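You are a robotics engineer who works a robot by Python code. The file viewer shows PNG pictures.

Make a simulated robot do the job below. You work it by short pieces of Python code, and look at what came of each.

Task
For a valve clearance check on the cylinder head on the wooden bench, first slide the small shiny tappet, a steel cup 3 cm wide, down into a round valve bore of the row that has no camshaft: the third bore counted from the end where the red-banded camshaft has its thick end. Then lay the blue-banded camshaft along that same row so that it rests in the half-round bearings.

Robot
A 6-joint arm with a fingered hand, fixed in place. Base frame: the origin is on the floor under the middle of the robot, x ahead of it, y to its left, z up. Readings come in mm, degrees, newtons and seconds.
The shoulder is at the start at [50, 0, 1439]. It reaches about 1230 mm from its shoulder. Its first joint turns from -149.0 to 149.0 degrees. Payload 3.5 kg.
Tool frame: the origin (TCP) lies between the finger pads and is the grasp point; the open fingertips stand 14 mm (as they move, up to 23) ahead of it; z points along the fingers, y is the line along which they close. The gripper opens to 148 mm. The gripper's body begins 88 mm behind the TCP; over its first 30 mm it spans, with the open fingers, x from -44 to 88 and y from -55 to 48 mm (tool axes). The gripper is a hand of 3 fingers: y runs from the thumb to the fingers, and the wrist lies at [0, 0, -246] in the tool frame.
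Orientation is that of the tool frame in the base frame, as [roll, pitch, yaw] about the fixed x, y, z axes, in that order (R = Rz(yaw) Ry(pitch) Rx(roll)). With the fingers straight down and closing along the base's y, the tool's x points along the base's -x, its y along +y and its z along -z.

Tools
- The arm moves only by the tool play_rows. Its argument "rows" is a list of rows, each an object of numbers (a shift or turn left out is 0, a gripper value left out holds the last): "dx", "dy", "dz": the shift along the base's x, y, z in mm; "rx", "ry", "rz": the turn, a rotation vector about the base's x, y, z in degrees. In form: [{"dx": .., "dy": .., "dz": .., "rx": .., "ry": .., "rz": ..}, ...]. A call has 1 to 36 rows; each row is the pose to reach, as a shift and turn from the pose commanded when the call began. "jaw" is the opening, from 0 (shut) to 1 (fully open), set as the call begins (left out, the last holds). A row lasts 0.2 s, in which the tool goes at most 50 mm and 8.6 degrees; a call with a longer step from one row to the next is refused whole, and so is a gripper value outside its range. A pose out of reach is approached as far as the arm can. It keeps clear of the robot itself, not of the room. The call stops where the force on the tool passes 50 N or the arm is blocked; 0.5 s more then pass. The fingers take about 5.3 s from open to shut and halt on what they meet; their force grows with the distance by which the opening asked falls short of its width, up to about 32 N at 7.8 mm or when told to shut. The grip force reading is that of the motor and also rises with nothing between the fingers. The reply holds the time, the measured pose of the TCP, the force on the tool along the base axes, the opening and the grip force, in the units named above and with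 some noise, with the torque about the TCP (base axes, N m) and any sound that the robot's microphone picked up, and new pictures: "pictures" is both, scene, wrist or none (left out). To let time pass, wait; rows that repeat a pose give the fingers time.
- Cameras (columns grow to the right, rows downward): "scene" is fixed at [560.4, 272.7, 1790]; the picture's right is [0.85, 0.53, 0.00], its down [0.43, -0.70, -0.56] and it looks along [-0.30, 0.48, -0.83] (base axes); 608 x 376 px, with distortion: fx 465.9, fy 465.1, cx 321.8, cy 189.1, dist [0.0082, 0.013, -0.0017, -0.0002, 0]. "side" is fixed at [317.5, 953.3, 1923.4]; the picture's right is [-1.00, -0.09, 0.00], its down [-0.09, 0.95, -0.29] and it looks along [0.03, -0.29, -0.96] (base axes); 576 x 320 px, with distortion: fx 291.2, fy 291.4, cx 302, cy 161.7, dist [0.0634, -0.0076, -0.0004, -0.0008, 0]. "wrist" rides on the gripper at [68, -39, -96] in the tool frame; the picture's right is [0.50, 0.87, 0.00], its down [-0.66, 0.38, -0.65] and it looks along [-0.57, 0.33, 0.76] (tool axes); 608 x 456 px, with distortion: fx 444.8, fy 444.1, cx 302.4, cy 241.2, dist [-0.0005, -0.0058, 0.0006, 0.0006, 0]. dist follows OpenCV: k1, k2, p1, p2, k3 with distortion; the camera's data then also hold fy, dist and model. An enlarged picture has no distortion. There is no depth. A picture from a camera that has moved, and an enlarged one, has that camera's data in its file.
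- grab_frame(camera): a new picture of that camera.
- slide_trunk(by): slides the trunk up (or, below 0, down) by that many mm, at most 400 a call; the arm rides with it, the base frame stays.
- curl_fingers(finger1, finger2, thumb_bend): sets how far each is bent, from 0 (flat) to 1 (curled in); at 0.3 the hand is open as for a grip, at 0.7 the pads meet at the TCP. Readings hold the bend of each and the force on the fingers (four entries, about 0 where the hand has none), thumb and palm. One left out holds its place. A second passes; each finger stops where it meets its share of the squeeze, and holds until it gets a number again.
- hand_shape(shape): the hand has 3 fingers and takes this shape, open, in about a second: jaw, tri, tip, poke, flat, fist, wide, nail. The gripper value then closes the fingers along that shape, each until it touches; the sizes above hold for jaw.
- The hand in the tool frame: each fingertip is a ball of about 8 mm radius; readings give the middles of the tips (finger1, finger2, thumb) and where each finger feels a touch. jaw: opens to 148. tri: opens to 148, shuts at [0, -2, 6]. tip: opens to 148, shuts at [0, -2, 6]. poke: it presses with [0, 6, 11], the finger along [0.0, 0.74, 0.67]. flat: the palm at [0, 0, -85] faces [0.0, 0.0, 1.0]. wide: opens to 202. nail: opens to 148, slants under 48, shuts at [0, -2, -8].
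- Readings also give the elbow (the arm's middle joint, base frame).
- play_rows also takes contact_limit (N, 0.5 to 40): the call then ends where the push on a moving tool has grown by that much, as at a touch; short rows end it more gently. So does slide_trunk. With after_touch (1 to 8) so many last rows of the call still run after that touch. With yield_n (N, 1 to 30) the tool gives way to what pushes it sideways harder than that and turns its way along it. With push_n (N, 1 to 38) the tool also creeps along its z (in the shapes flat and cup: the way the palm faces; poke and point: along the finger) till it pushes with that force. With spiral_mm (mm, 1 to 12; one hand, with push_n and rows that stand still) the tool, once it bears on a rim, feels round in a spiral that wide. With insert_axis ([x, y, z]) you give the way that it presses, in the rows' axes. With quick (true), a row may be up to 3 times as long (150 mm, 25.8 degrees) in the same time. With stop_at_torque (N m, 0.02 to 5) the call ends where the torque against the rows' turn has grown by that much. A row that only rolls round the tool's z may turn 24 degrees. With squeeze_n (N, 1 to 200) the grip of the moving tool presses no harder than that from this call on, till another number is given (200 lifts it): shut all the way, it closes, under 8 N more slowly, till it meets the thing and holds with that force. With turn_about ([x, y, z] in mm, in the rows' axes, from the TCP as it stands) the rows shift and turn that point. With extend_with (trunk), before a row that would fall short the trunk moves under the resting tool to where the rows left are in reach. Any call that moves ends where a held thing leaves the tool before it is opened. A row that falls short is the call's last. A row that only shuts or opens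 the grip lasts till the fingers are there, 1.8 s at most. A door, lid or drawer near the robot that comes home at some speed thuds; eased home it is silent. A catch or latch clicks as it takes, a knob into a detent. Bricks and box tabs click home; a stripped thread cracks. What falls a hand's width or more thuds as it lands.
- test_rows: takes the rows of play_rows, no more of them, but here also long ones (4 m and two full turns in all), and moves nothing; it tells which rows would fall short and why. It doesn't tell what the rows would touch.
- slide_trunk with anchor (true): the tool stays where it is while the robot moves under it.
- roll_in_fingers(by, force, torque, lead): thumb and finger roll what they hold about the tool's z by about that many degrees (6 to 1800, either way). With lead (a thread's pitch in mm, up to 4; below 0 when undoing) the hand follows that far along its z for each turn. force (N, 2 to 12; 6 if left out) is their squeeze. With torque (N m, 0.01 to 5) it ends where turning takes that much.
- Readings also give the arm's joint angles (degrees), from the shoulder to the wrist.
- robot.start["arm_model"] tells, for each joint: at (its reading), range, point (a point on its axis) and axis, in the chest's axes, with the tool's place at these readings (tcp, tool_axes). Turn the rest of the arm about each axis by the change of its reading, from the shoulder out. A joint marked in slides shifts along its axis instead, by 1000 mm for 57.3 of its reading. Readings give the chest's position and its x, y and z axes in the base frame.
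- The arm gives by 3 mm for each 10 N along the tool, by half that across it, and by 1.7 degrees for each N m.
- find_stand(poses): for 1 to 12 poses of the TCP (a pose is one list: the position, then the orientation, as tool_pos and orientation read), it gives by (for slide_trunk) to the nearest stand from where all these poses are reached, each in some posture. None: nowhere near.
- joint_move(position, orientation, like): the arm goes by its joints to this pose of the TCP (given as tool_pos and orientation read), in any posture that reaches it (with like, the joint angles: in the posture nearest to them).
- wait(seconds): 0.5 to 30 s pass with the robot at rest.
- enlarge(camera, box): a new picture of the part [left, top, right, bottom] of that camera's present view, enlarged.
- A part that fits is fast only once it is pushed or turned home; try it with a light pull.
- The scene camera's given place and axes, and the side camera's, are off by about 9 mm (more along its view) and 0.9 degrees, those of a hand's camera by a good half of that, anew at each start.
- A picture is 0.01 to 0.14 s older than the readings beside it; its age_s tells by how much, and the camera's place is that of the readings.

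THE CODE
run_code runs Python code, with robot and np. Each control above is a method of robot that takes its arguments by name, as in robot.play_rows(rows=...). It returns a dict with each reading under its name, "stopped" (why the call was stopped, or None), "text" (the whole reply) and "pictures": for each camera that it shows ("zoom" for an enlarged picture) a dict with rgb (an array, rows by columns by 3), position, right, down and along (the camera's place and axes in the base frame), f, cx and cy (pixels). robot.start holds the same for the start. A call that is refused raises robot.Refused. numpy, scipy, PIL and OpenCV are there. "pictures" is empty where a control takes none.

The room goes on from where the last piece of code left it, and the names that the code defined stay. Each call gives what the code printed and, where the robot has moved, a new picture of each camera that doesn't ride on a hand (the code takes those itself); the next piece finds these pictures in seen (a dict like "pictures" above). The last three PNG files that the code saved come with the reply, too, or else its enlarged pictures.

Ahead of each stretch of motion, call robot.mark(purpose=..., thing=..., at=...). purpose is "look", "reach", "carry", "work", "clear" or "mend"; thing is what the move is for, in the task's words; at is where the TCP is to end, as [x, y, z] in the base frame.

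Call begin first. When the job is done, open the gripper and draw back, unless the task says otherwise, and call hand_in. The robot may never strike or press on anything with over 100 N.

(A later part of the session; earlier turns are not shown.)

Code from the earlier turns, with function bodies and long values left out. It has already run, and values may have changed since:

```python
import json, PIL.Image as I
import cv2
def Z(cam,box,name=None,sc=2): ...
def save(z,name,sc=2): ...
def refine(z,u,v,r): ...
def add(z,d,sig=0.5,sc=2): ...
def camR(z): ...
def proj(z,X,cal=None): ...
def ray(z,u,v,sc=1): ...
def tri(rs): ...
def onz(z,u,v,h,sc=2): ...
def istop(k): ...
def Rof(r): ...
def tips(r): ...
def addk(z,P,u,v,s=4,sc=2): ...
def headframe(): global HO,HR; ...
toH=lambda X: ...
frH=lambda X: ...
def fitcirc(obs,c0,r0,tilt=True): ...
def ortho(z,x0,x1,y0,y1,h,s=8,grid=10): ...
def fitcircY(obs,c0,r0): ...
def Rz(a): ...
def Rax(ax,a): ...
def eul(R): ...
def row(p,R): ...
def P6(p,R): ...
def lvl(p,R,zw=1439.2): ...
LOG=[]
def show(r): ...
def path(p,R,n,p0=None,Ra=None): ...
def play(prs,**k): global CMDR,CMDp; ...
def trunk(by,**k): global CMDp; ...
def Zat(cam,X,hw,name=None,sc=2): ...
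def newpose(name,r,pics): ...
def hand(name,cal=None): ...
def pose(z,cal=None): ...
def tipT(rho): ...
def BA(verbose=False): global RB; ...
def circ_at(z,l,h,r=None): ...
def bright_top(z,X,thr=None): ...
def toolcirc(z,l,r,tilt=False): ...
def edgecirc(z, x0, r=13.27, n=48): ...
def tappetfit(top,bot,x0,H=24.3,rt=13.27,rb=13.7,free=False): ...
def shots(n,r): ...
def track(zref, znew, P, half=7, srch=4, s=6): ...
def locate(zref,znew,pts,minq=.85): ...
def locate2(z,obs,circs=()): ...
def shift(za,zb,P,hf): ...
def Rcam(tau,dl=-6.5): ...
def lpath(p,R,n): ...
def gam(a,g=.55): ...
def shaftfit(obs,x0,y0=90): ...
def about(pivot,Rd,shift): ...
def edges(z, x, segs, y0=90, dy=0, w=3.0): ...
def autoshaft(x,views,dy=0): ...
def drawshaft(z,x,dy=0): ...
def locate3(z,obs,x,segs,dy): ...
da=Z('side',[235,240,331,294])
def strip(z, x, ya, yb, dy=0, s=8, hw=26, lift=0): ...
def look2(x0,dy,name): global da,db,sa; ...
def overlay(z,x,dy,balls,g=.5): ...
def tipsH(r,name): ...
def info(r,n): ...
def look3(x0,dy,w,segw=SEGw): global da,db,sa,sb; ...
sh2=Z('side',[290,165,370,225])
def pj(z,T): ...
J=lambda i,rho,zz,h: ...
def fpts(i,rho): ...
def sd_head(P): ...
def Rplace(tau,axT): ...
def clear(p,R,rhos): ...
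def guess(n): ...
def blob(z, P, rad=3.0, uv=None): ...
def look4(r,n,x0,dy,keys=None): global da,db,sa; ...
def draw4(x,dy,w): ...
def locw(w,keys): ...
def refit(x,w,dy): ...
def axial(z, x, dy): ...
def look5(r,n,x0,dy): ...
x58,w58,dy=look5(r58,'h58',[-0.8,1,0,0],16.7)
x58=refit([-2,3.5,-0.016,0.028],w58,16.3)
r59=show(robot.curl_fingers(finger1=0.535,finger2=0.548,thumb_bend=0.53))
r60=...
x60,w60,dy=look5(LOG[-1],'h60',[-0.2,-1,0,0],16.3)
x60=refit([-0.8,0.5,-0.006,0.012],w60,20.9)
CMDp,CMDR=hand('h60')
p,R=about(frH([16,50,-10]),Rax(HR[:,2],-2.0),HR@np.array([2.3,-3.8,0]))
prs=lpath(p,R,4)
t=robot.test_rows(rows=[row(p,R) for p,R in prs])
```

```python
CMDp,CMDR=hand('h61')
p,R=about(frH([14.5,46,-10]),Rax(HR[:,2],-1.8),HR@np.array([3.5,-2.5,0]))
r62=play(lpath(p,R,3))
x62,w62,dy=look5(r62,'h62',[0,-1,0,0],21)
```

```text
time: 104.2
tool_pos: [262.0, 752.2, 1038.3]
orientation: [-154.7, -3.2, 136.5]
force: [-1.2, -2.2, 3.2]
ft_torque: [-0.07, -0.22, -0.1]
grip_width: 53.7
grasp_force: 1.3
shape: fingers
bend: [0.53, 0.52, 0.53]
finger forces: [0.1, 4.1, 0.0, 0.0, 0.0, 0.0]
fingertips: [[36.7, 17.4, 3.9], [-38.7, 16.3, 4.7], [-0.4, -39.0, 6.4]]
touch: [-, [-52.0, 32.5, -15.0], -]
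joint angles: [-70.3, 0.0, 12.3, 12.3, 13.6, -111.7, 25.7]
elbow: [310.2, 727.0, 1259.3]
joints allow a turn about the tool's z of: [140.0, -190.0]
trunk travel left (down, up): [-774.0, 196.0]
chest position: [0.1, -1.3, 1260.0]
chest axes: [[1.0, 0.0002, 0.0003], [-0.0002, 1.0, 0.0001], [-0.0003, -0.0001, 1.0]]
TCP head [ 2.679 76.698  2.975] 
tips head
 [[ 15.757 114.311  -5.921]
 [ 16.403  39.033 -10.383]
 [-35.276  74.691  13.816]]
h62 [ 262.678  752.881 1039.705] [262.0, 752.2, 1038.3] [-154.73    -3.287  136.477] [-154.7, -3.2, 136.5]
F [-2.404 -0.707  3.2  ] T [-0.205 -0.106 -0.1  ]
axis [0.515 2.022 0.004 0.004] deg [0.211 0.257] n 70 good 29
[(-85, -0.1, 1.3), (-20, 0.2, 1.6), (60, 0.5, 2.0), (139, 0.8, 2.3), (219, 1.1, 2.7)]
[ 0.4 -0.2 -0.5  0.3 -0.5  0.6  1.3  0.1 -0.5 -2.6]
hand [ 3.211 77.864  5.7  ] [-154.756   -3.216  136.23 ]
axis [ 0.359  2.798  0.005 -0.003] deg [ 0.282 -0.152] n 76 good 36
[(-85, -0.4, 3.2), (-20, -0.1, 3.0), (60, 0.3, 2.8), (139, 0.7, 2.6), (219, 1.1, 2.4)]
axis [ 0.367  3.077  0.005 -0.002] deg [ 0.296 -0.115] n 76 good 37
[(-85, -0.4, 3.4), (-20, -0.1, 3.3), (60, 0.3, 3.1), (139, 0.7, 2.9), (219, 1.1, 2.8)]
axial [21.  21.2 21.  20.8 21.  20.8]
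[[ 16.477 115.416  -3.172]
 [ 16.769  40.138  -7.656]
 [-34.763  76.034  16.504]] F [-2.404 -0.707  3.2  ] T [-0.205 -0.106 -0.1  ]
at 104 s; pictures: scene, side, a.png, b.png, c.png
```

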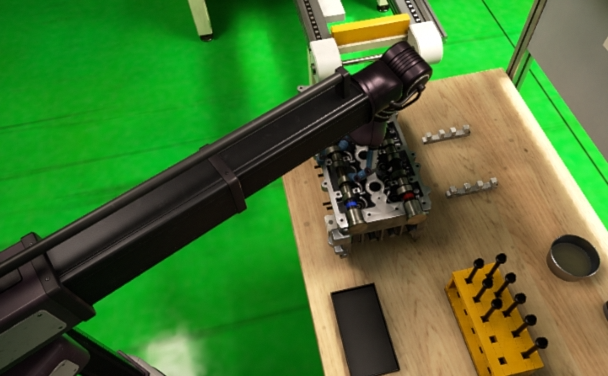

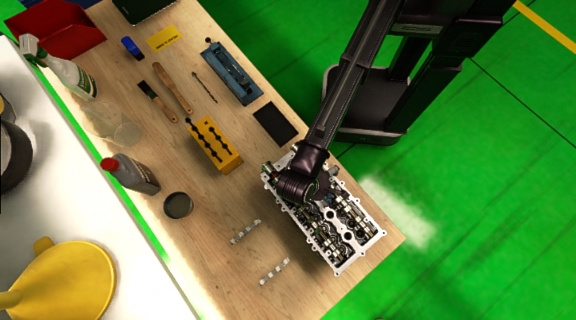

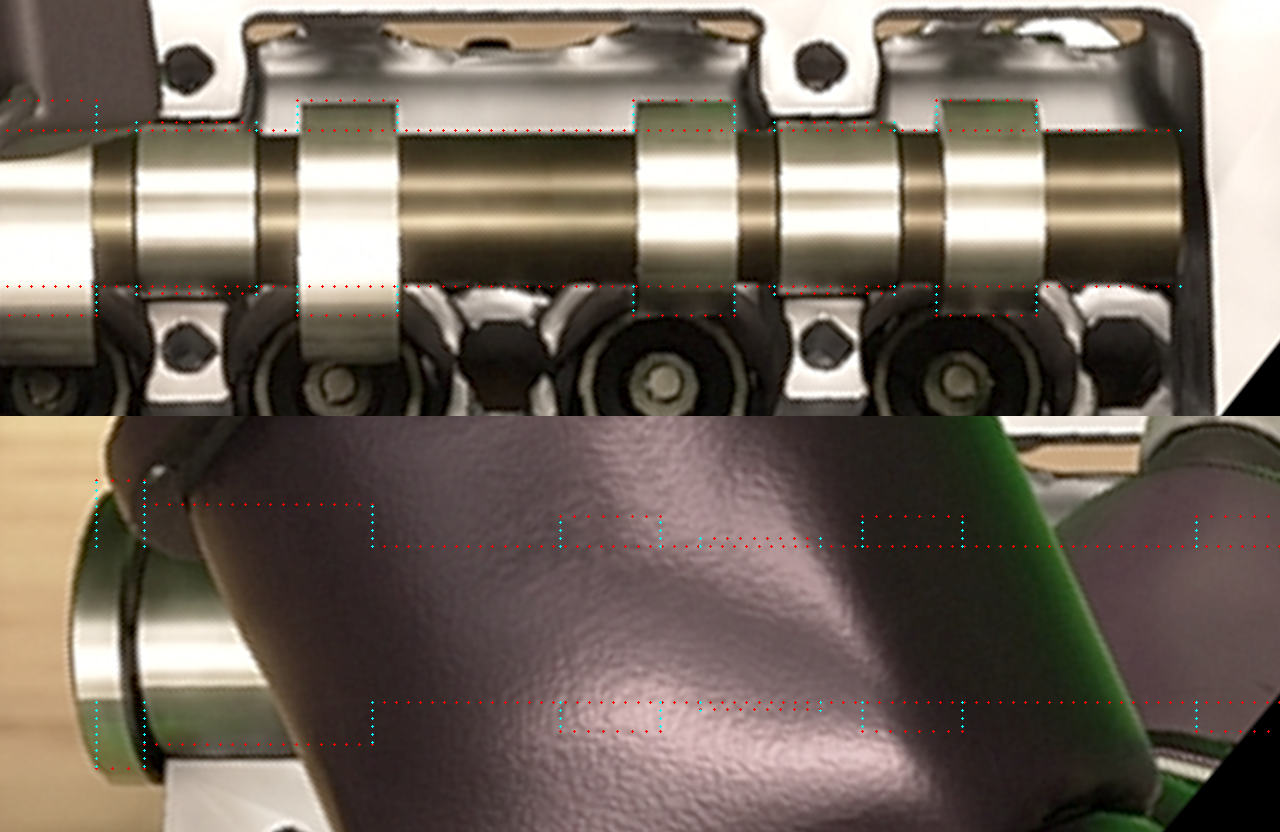

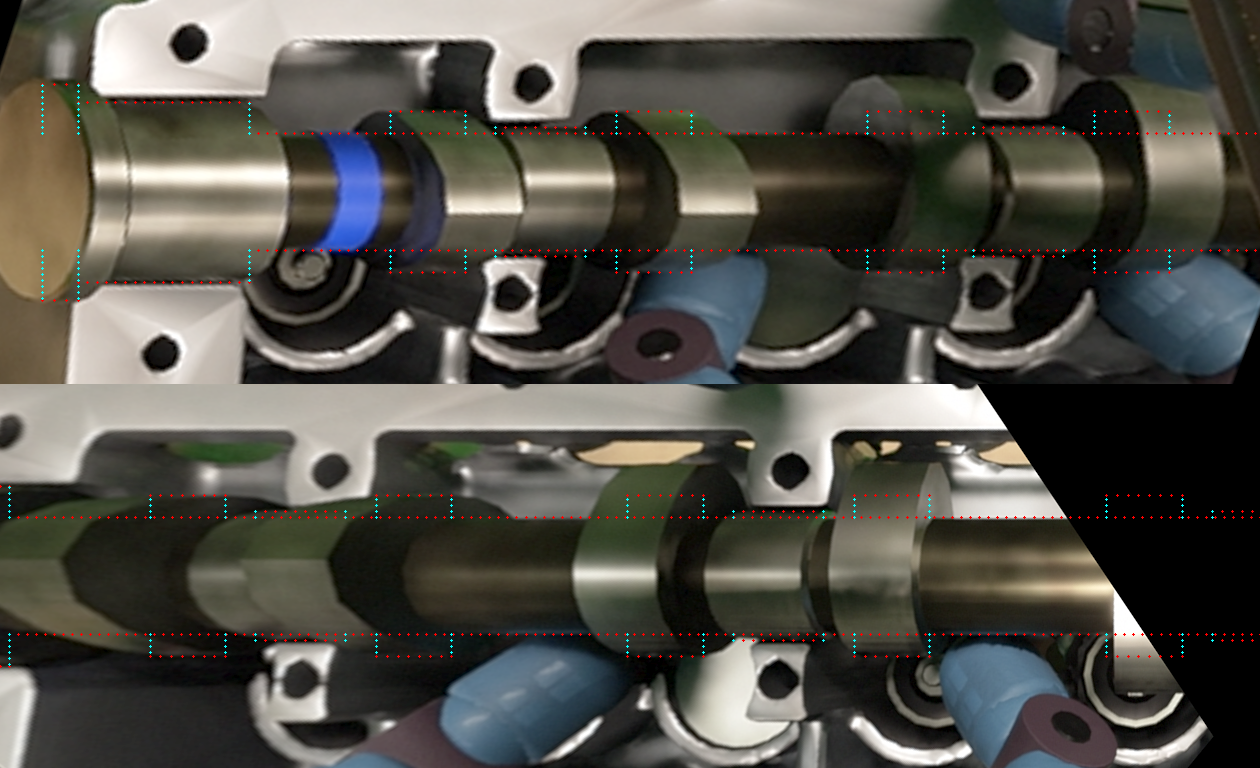

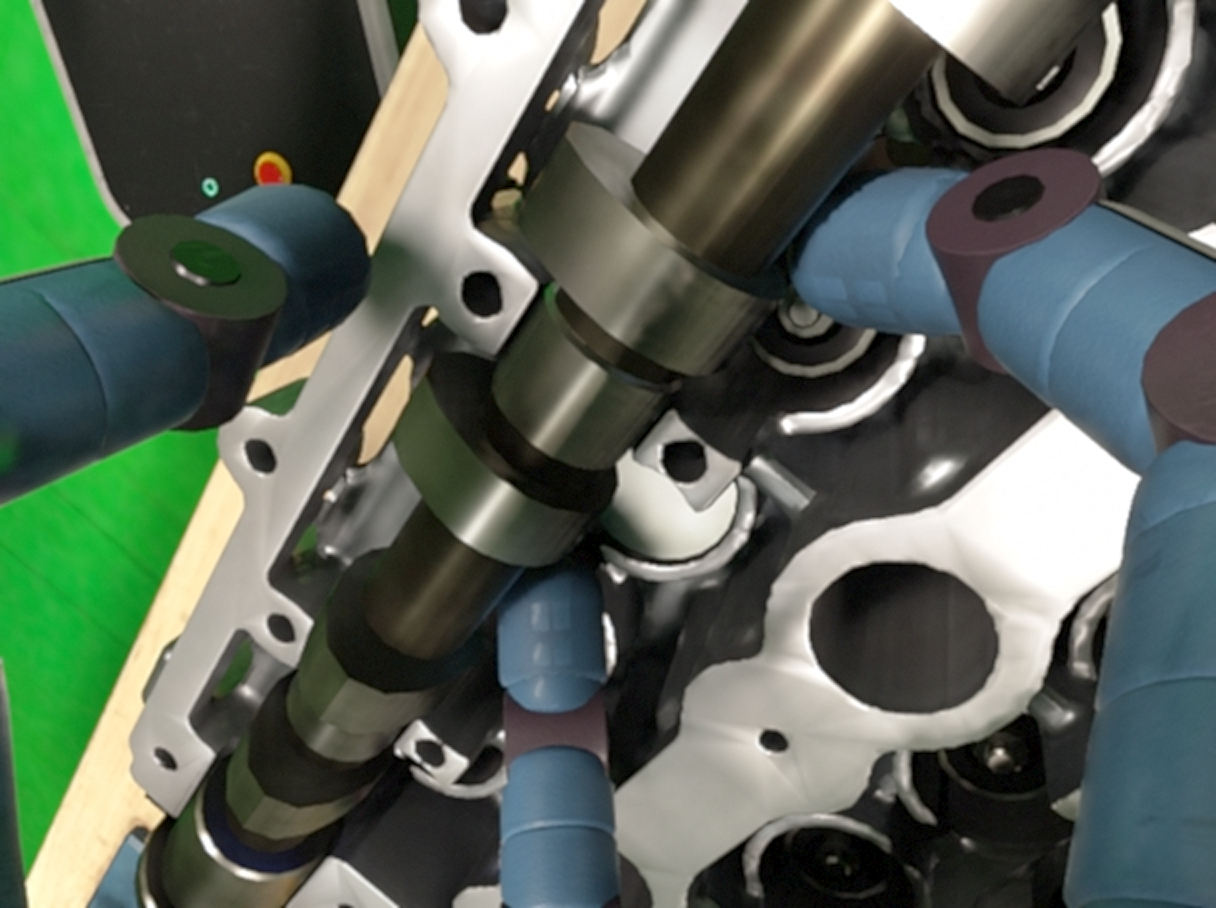

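```python
r63=trunk(24,contact_limit=10)
x63,w63,dy=look5(r63,'h63',[0,-1,0,0],21)
```

```text
time: 106.2
tool_pos: [262.6, 753.5, 1062.0]
orientation: [-154.4, -3.7, 136.3]
force: [0.2, 0.7, -0.3]
ft_torque: [-0.02, 0.01, -0.02]
grip_width: 53.4
grasp_force: 0.0
shape: fingers
bend: [0.53, 0.54, 0.53]
finger forces: [0.1, 0.1, 0.0, 0.0, 0.0, 0.1]
fingertips: [[34.7, 19.1, 5.3], [-32.1, 18.7, 5.6], [-0.4, -39.0, 6.4]]
joint angles: [-70.1, 0.0, 12.4, 12.4, 14.1, -111.8, 25.6]
elbow: [312.0, 724.7, 1285.6]
trunk travel left (down, up): [-798.0, 172.0]
chest position: [0.1, 0.2, 1282.7]
chest axes: [[1.0, 0.0, 0.0], [0.0, 1.0, -0.0001], [0.0, 0.0001, 1.0]]
TCP head [ 4.022 77.194 26.675] 
tips head
 [[ 18.143 112.994  15.909]
 [ 19.175  46.346  11.5  ]
 [-33.879  75.213  37.706]]
h63 [ 262.419  753.482 1061.066] [262.6, 753.5, 1062.0] [-154.313   -3.735  136.435] [-154.4, -3.7, 136.3]
F [ 0.636  0.354 -0.3  ] T [-0.007  0.021 -0.02 ]
axis [-0.042  0.431  0.001 -0.012] deg [ 0.057 -0.678] n 71 good 23
[(-85, -0.2, 2.3), (-20, -0.1, 1.5), (60, -0.1, 0.5), (139, 0.0, -0.4), (219, 0.1, -1.3)]
[ 0.4 -0.2 -0.4  0.3  0.2  0.5  1.4  0.1 -0.3 -1.2]
hand [ 4.732 77.523 28.273] [-154.387   -3.699  136.245]
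axis [ 0.228  0.683  0.001 -0.009] deg [ 0.06  -0.487] n 77 good 39
[(-85, 0.1, 2.0), (-20, 0.1, 1.4), (60, 0.2, 0.8), (139, 0.3, 0.1), (219, 0.4, -0.6)]
axis [ 0.323  1.17   0.002 -0.005] deg [ 0.112 -0.301] n 77 good 32
[(-85, 0.0, 2.0), (-20, 0.1, 1.6), (60, 0.3, 1.2), (139, 0.5, 0.8), (219, 0.6, 0.4)]
axial [20.8 21.  21.  20.8 21.  21. ]
[[ 18.884 113.31   17.503]
 [ 19.853  46.66   13.096]
 [-33.169  75.578  39.313]] F [ 0.636  0.354 -0.3  ] T [-0.007  0.021 -0.02 ]
at 106 s; pictures: scene, side, a.png, b.png, c.png
```

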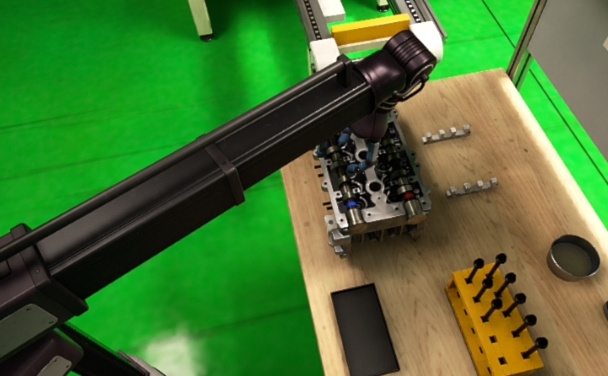

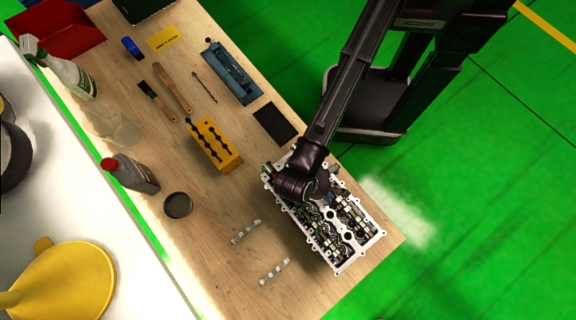

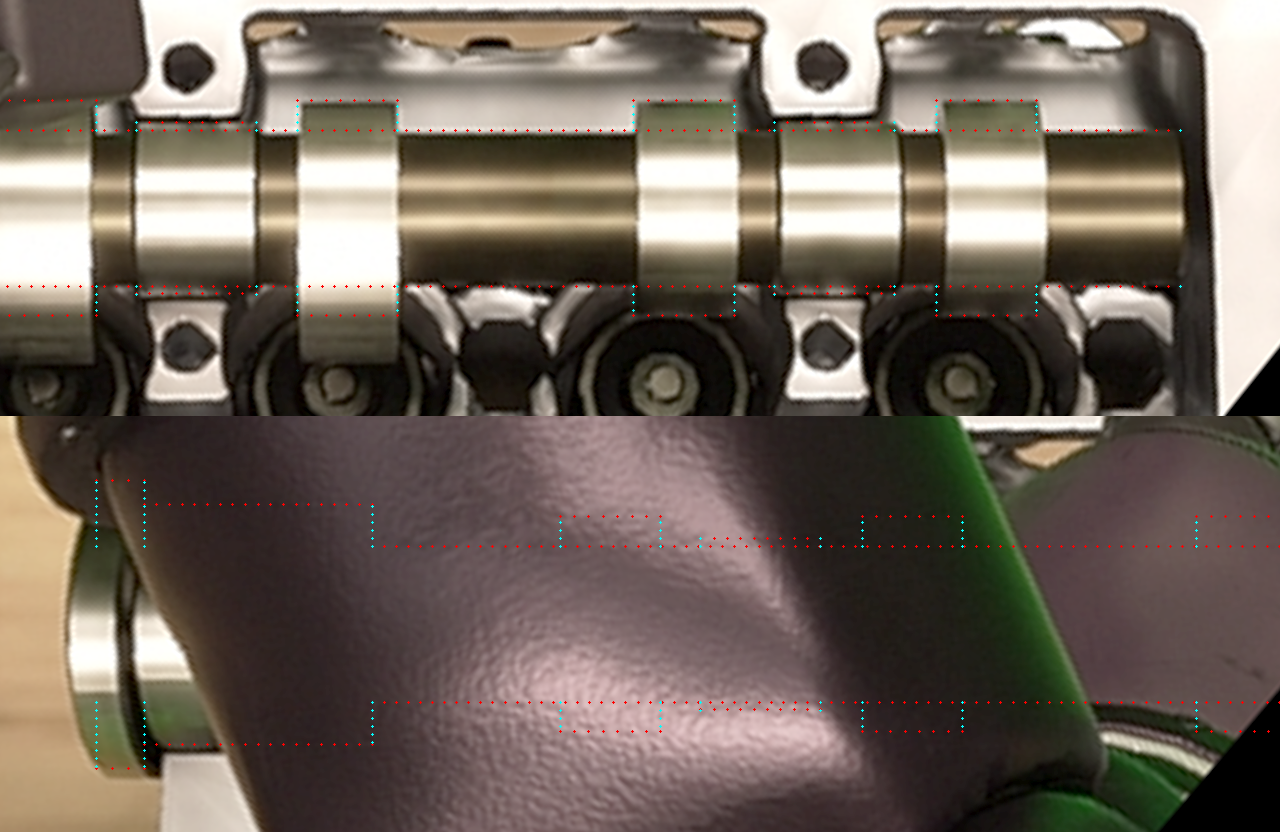

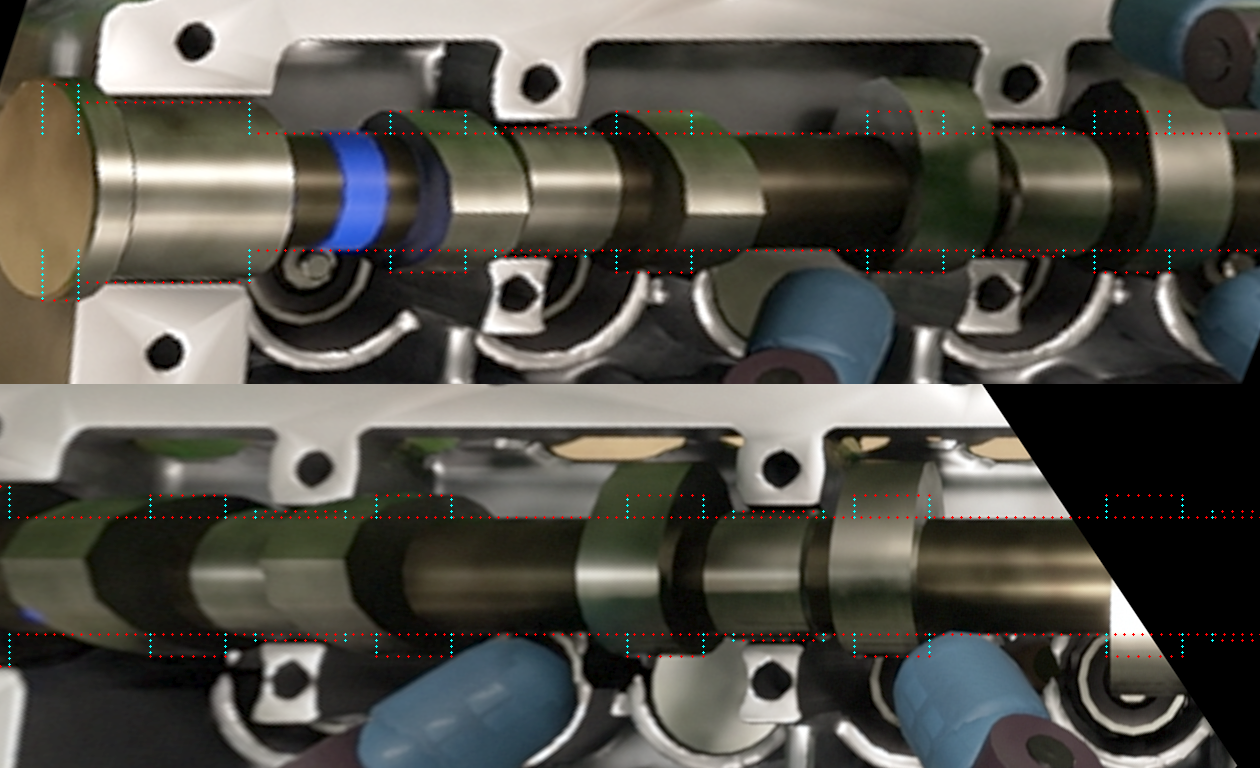

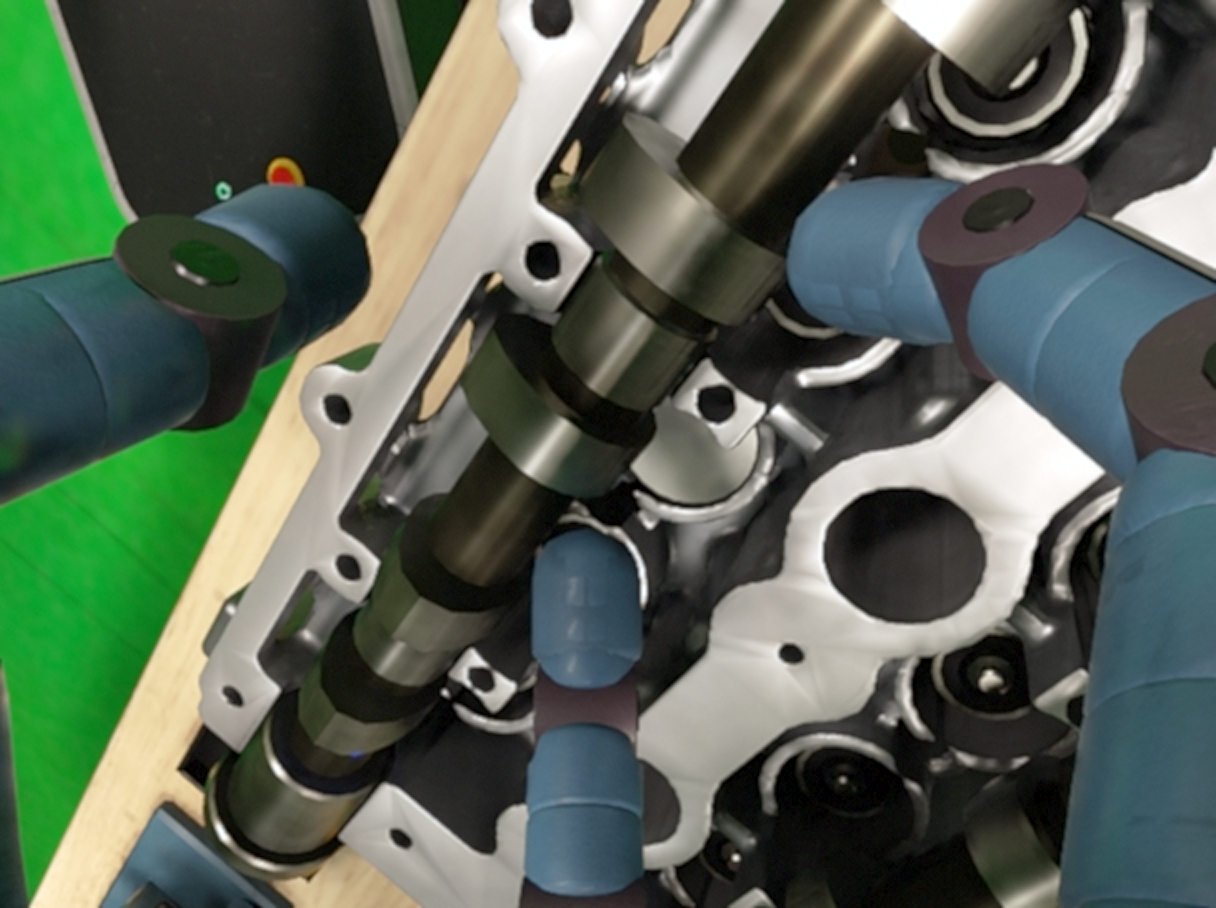

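```python
locw(w63,['m1','L0i','L0o','L1o','L2o','E1'])
wz=Z('wrist',[80,320,250,448]); wz['hp']='h63'
wy=Z('wrist',[220,50,440,260]); wy['hp']='h63'
sn=Zat('scene',frH([55,-60,0]),52)
def rings(z,x0,z0,dy,ys):
    im=gam(cv2.resize(z['rgb'],None,fx=2,fy=2,interpolation=cv2.INTER_CUBIC),.6).copy()
    for xx,d in zip(x0,dy):
      for y,r in ys:
        for t in np.radians(np.arange(0,360 if y<-100 else 181,8)):
            cv2.circle(im,tuple(int(round(q)) for q in proj(z,frH([xx+r*np.cos(t),y+d,z0+r*np.sin(t)]))*2+.5),1,(255,0,0),-1)
    return im
I.fromarray(rings(wz,[0],-1.3,[21],[(-68.5,15),(-97,18),(-103,18),(-27.4,10.7)])).save('a.png')
I.fromarray(rings(wy,[0],-1.3,[21],[(52.2,10.7),(67.2,10.7),(84.9,9.75)])).save('b.png')
I.fromarray(rings(sn,[0,111.5],-1.3,[21,13.9],[(-68.5,15),(-103,18)])).save('c.png')
```

```text
[-0.3  0.1 -0.   0.5  0.3  0.   0.4 -0.3  0.4  0.4 -1.2 -0.8  0.6  0.3  0.9  0.1 -0.3 -0.3]
hand [ 4.929 76.918 27.501] [-154.385   -3.708  136.343]
at 106 s; pictures: a.png, b.png, c.png
```

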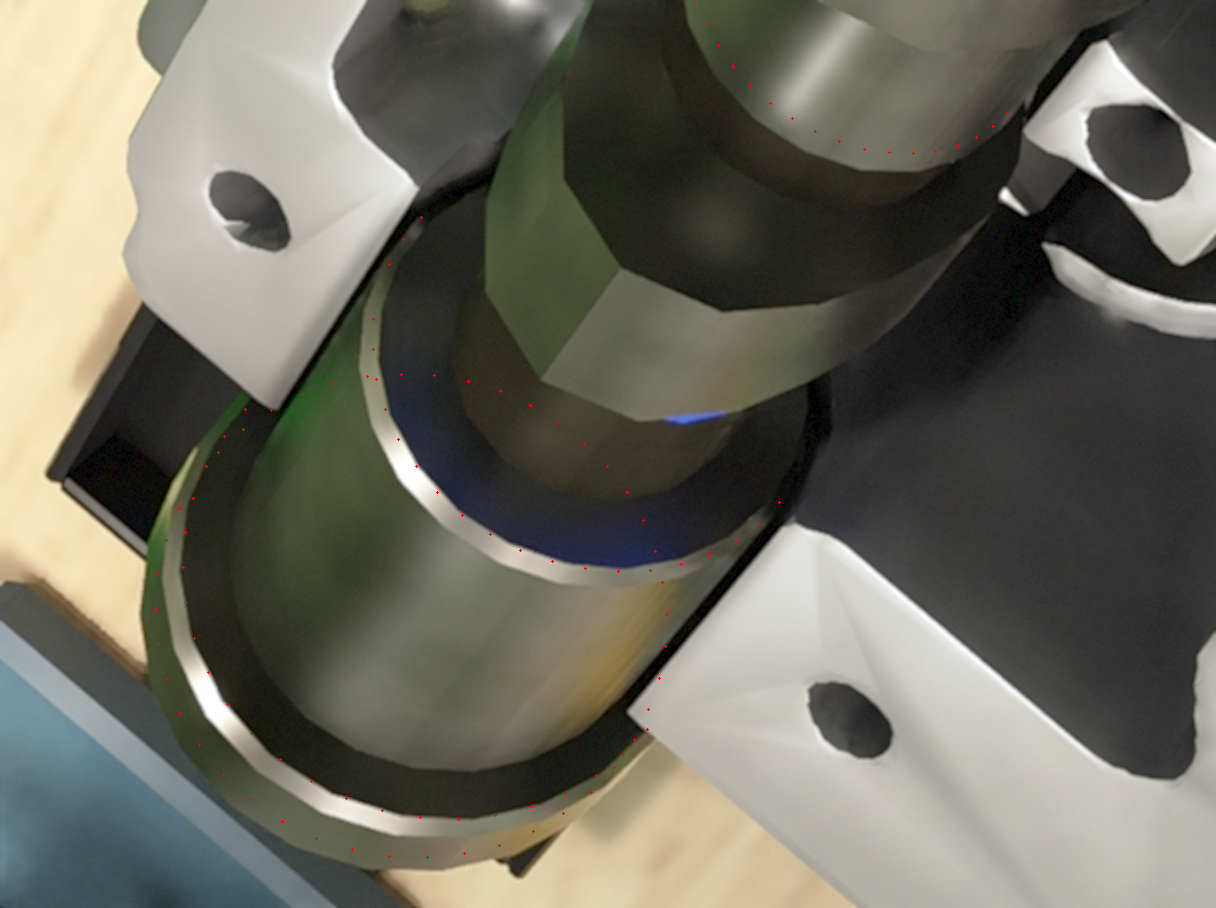

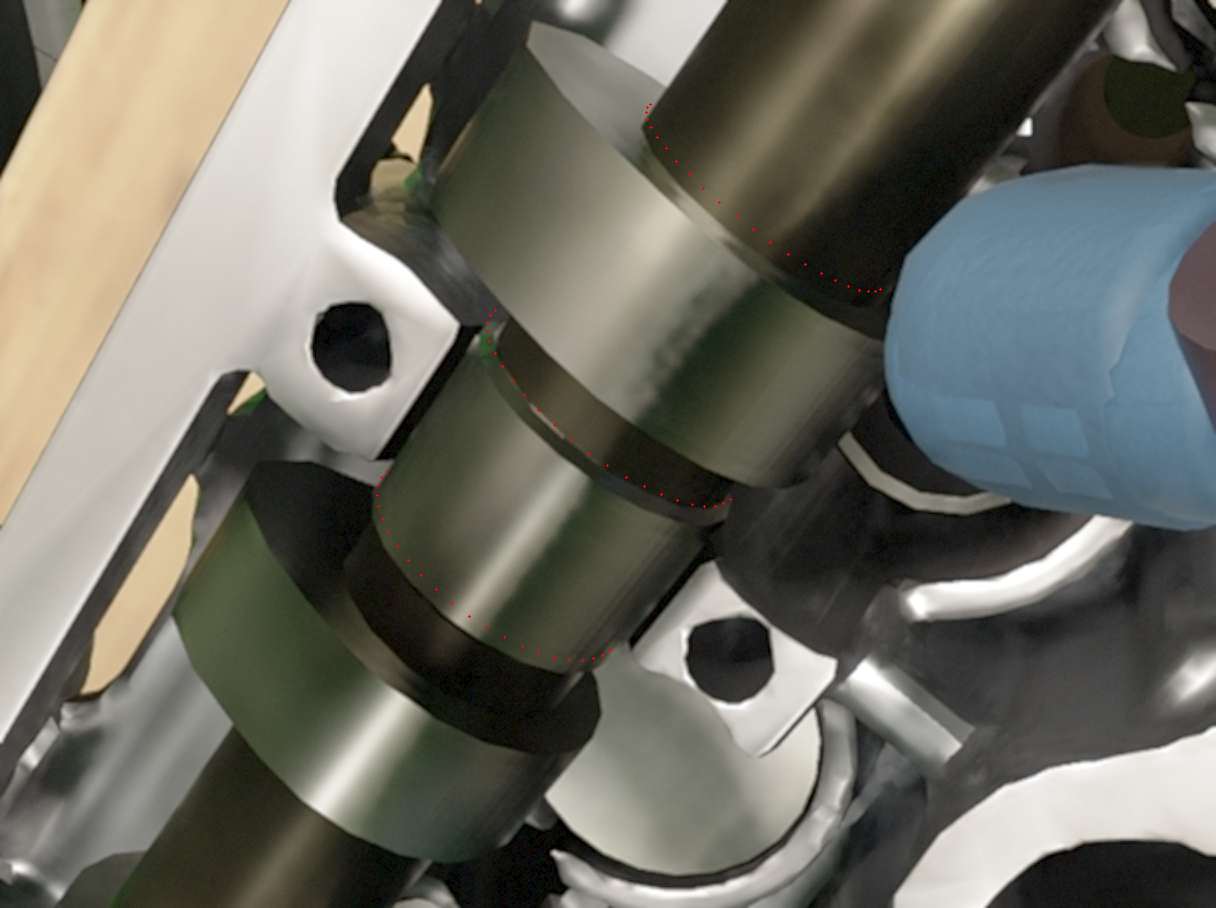

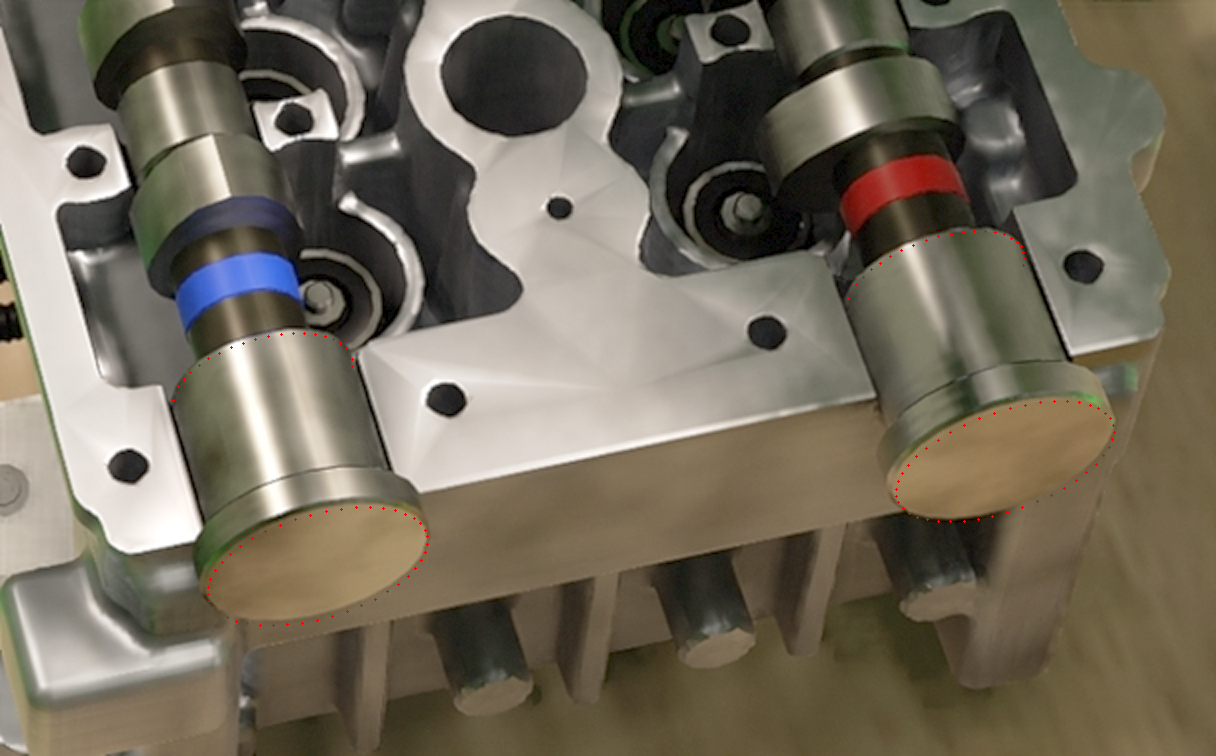

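```python
pe=frH([-70,45,130])
robot.mark(purpose='clear',thing='blue-banded camshaft',at=[float(v) for v in pe])
r64=trunk(125)
prs=lpath(pe,Rcam(0,0),12); t=robot.test_rows(rows=[row(p,R) for p,R in prs]); print(t['text'],toH(prs[-1][0]))
if 'every row' in t['text'] and not r64['stopped']:
    r65=play(prs,jaw=1.0)
f1=Z('side',[255,135,415,285],'a.png'); f2=Z('scene',[290,80,450,260],'b.png'); f3=Z('wrist',[0,0,608,456],'c.png')
```

```text
time: 108.3
tool_pos: [261.9, 752.7, 1186.3]
orientation: [-154.4, -3.6, 136.4]
force: [0.2, -0.4, 0.2]
ft_torque: [-0.03, 0.0, 0.0]
grip_width: 53.4
grasp_force: 0.1
shape: fingers
bend: [0.53, 0.54, 0.53]
finger forces: [0.0, 0.1, 0.0, 0.0, 0.0, 0.1]
fingertips: [[34.7, 19.1, 5.3], [-32.1, 18.7, 5.6], [-0.4, -39.0, 6.4]]
joint angles: [-70.1, 0.0, 12.4, 12.4, 14.1, -111.8, 25.6]
elbow: [312.0, 724.4, 1405.9]
trunk travel left (down, up): [-923.0, 47.0]
chest position: [0.6, -0.4, 1407.5]
chest axes: [[1.0, 0.0, 0.0], [0.0, 1.0, -0.0003], [0.0, 0.0003, 1.0]]
TCP head [  2.961  77.123 150.975] 
tips head
 [[ 17.02  112.929 140.147]
 [ 18.169  46.275 135.855]
 [-34.937  75.095 162.007]]
every row is in reach
fingertips at the last pose, as now bent (base frame): [[221.0, 718.0, 1160.0], [268.0, 670.0, 1159.0], [205.0, 651.0, 1159.0]] [-70.     45.    128.684]
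time: 111.4
tool_pos: [232.8, 677.0, 1162.2]
orientation: [-180.0, -0.2, 135.1]
force: [-1.3, -0.1, 0.5]
ft_torque: [0.0, 0.02, -0.02]
grip_width: 148.3
grasp_force: 0.2
shape: jaw
bend: [0.3, 0.3, 0.3]
finger forces: [0.1, 0.0, 0.1, 0.0, 0.0, 0.0]
fingertips: [[71.4, 40.6, 5.9], [-71.2, 41.4, 6.2], [-0.3, -81.7, 6.2]]
joint angles: [-74.9, 0.0, 7.5, 7.5, 0.2, -89.9, 29.8]
elbow: [205.2, 578.3, 1409.1]
joints allow a turn about the tool's z of: [140.0, -200.0]
trunk travel left (down, up): [-923.0, 47.0]
chest position: [-0.5, 1.0, 1407.9]
chest axes: [[1.0, 0.0, 0.0], [0.0, 1.0, -0.0002], [0.0, 0.0002, 1.0]]
TCP head [-71.138  44.159 126.875] 
tips head
 [[ -30.674  115.657  121.224]
 [ -29.602  -26.939  120.426]
 [-152.837   43.725  120.674]]
at 111 s; pictures: scene, side, a.png, b.png, c.png
```

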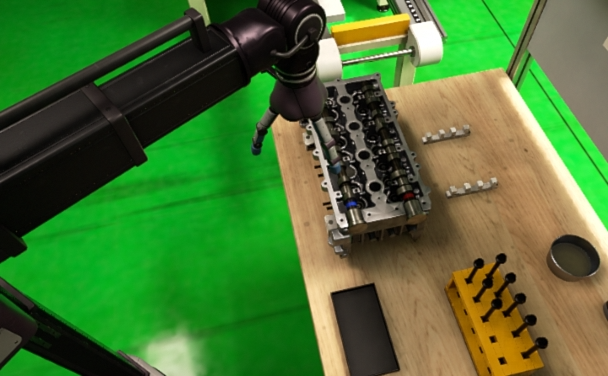

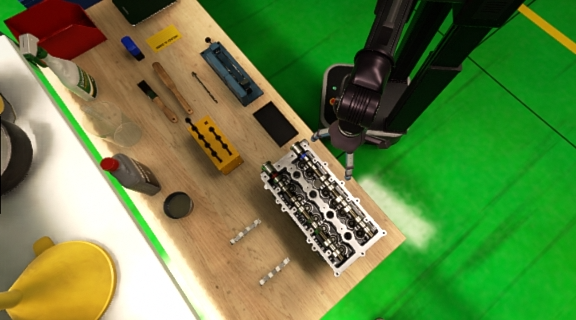

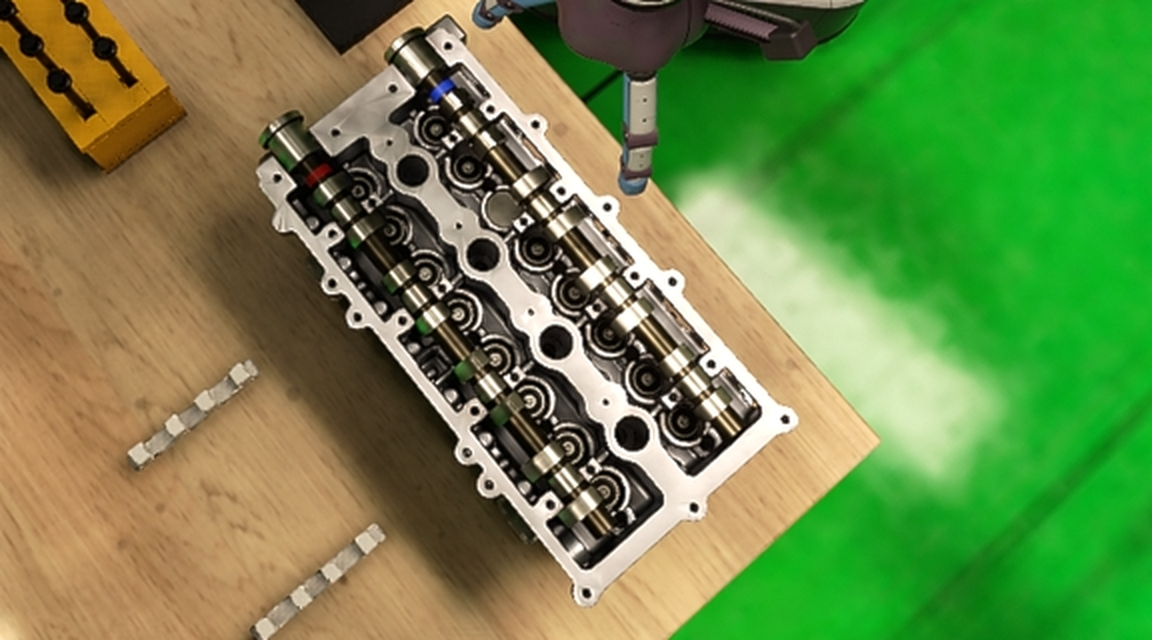

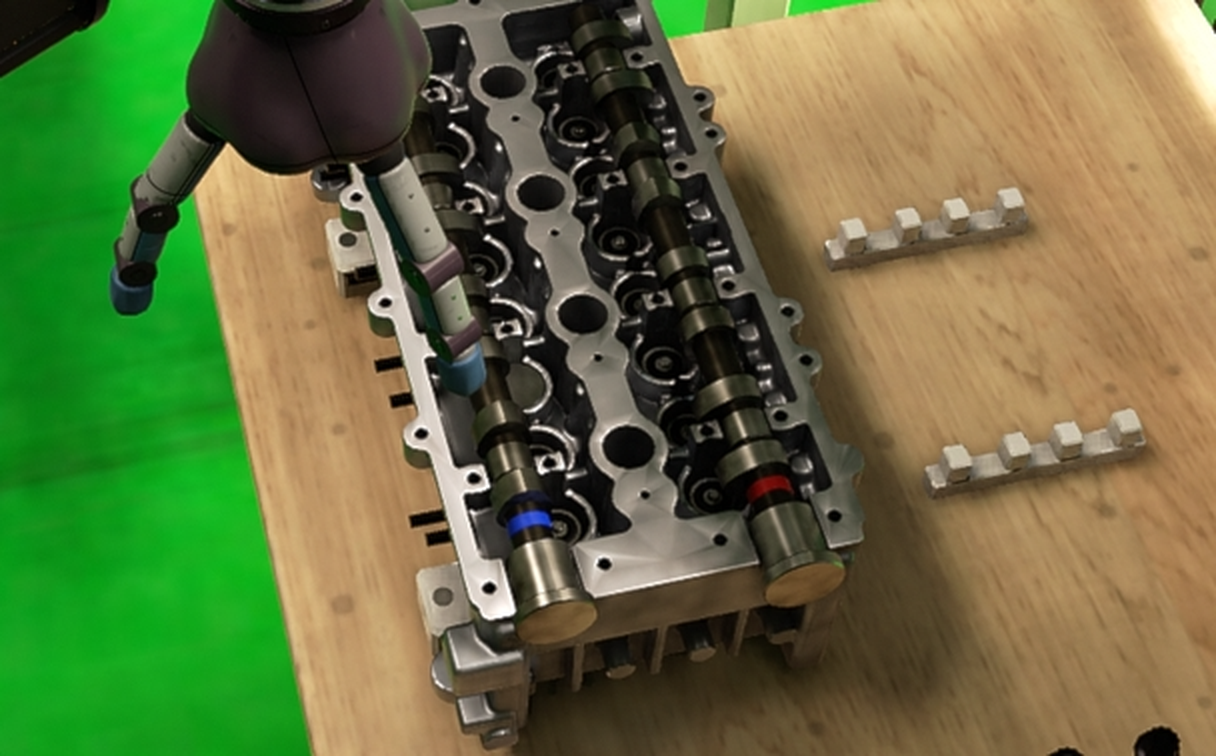

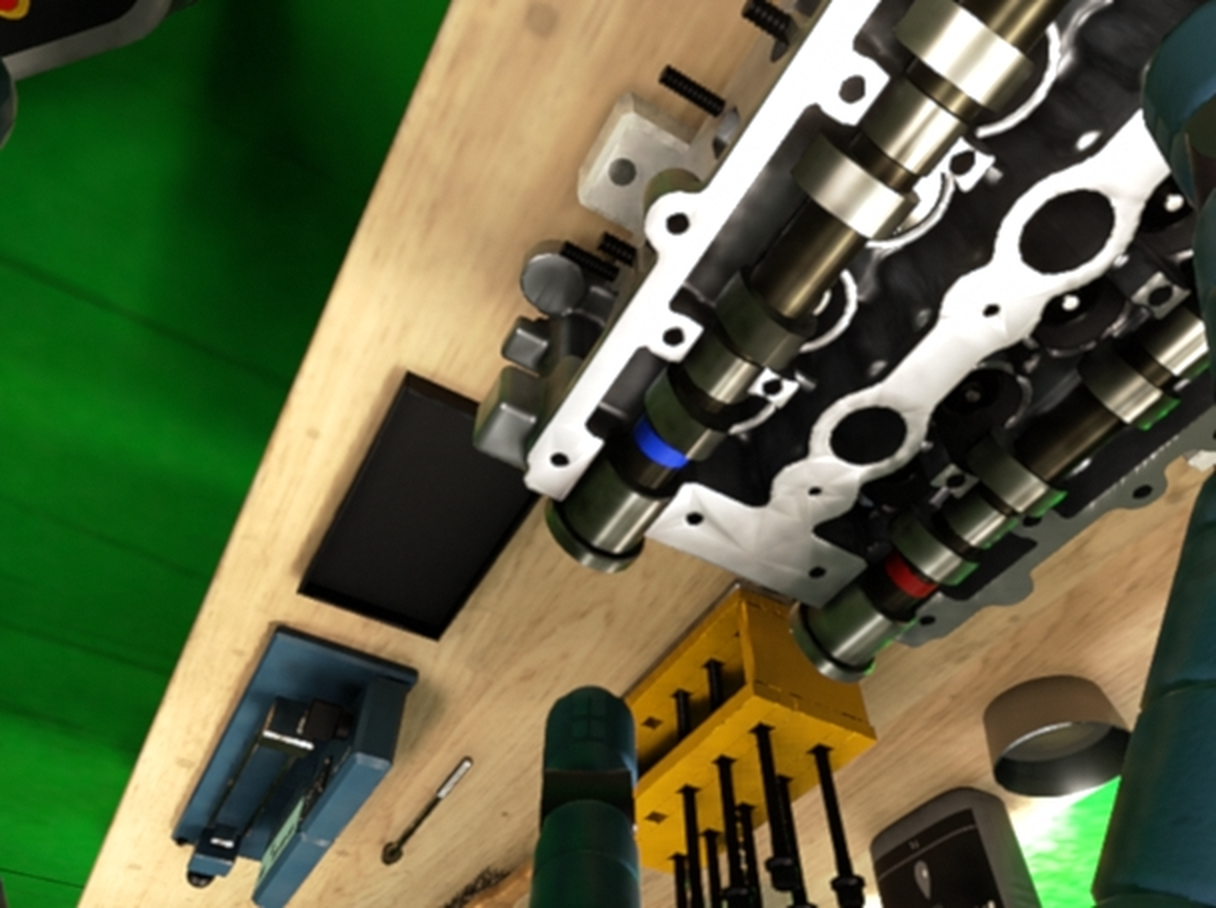

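```python
out=[]
for c in ('scene','side'):
    a=robot.start['pictures'].get(c)
    if a is None: print('no start',c); continue
    a=a['rgb']; b=robot.grab_frame(camera=c)['pictures'][c]['rgb']
    d=np.clip(np.abs(cv2.blur(a.astype(float)-b,(3,3)))*3,0,255).astype(np.uint8)
    out.append(cv2.resize(np.hstack([a,d]),(1216,int(608*a.shape[0]/a.shape[1]))))
I.fromarray(np.vstack(out)).save('a.png')
e1=Z('scene',[332,150,370,180]); e2=Zat('side',frH([18,60,-22]),16); e3=Zat('side',frH([0,215,0]),40); e4=Zat('side',frH([0,-20,0]),40)
I.fromarray(np.hstack([gam(ortho(sh2,-10,50,30,90,-22,9),.8),gam(ortho(e2,-10,50,30,90,-22,9),.8)])).save('b.png')
I.fromarray(np.vstack([strip(e3,[0,-1,0,0],115,275,21),strip(e4,[0,-1,0,0],-115,45,21)])).save('c.png')
print(axial(e3,[0,-1,0,0],21))
```

```text
axial [20.8 21.  21.  21.  21.2 21.2]
21.025
at 111 s; pictures: a.png, b.png, c.png
```

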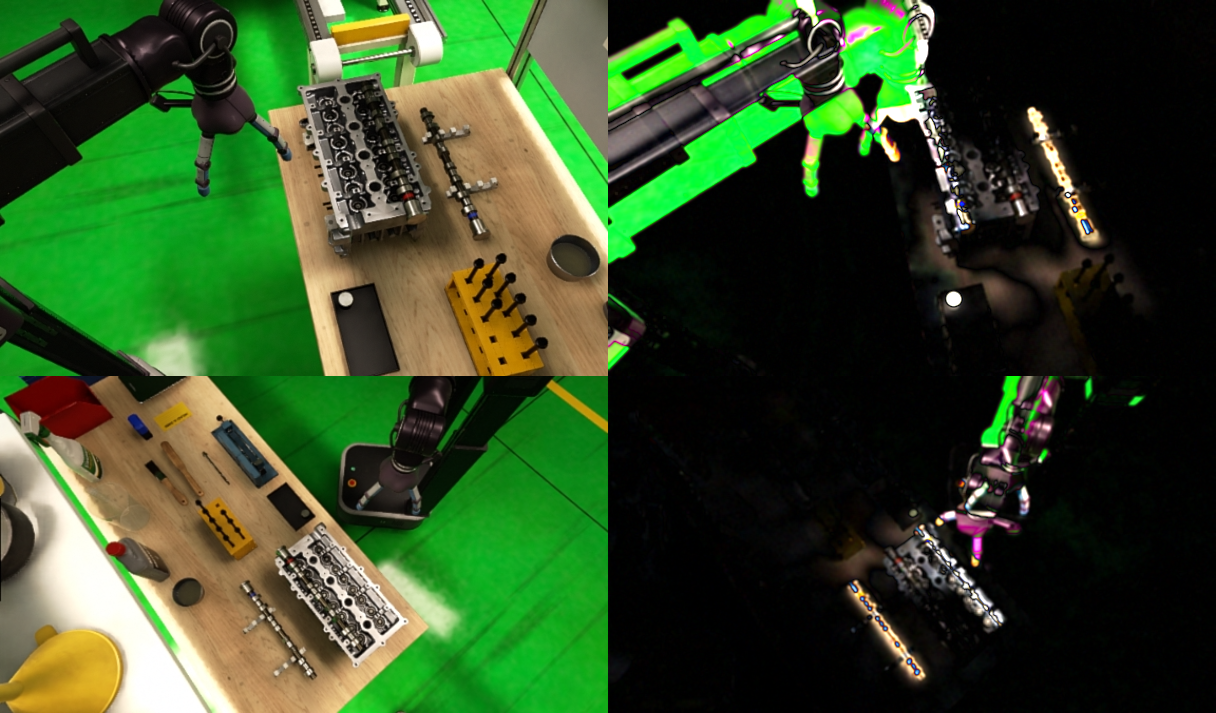

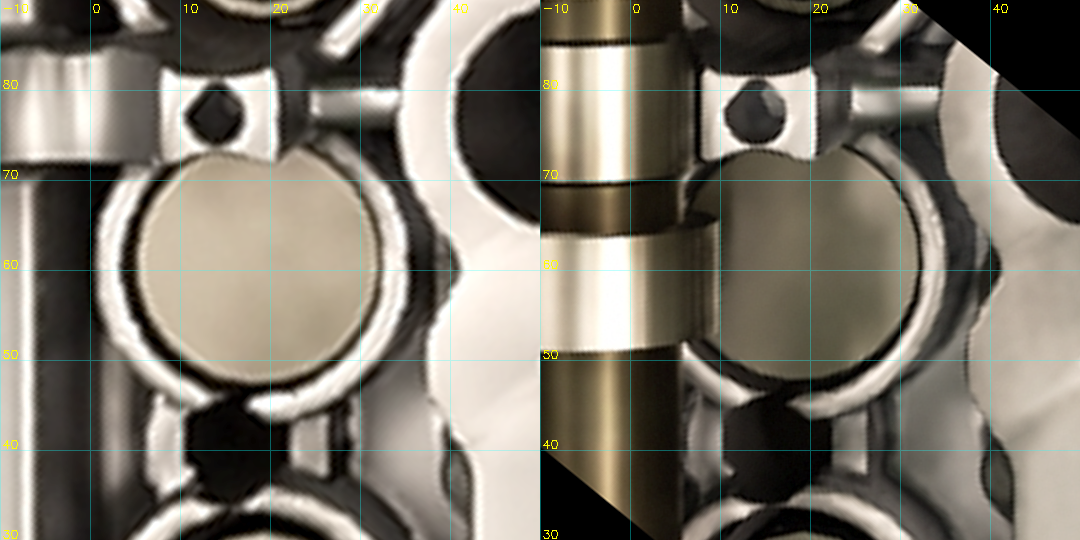

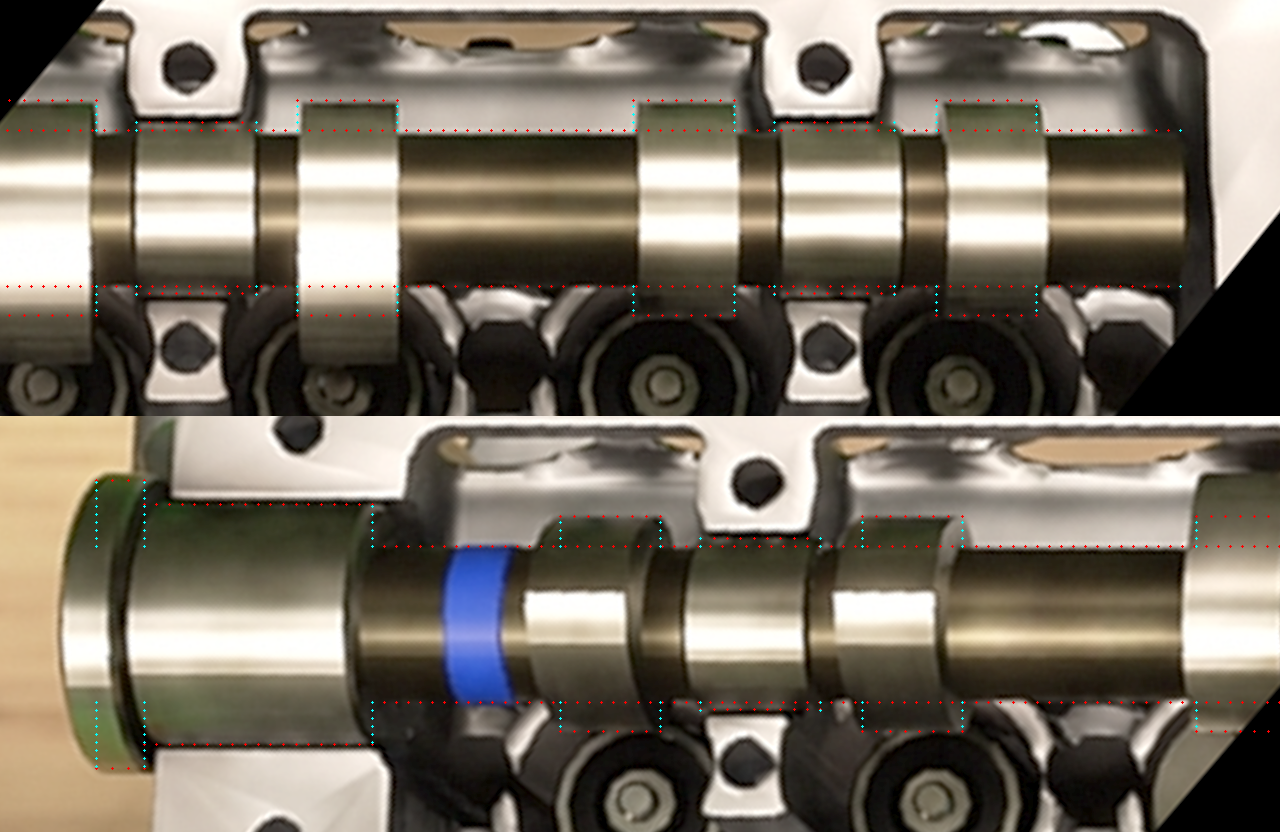

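Request:
hand_in()

```text
Handed in.
```

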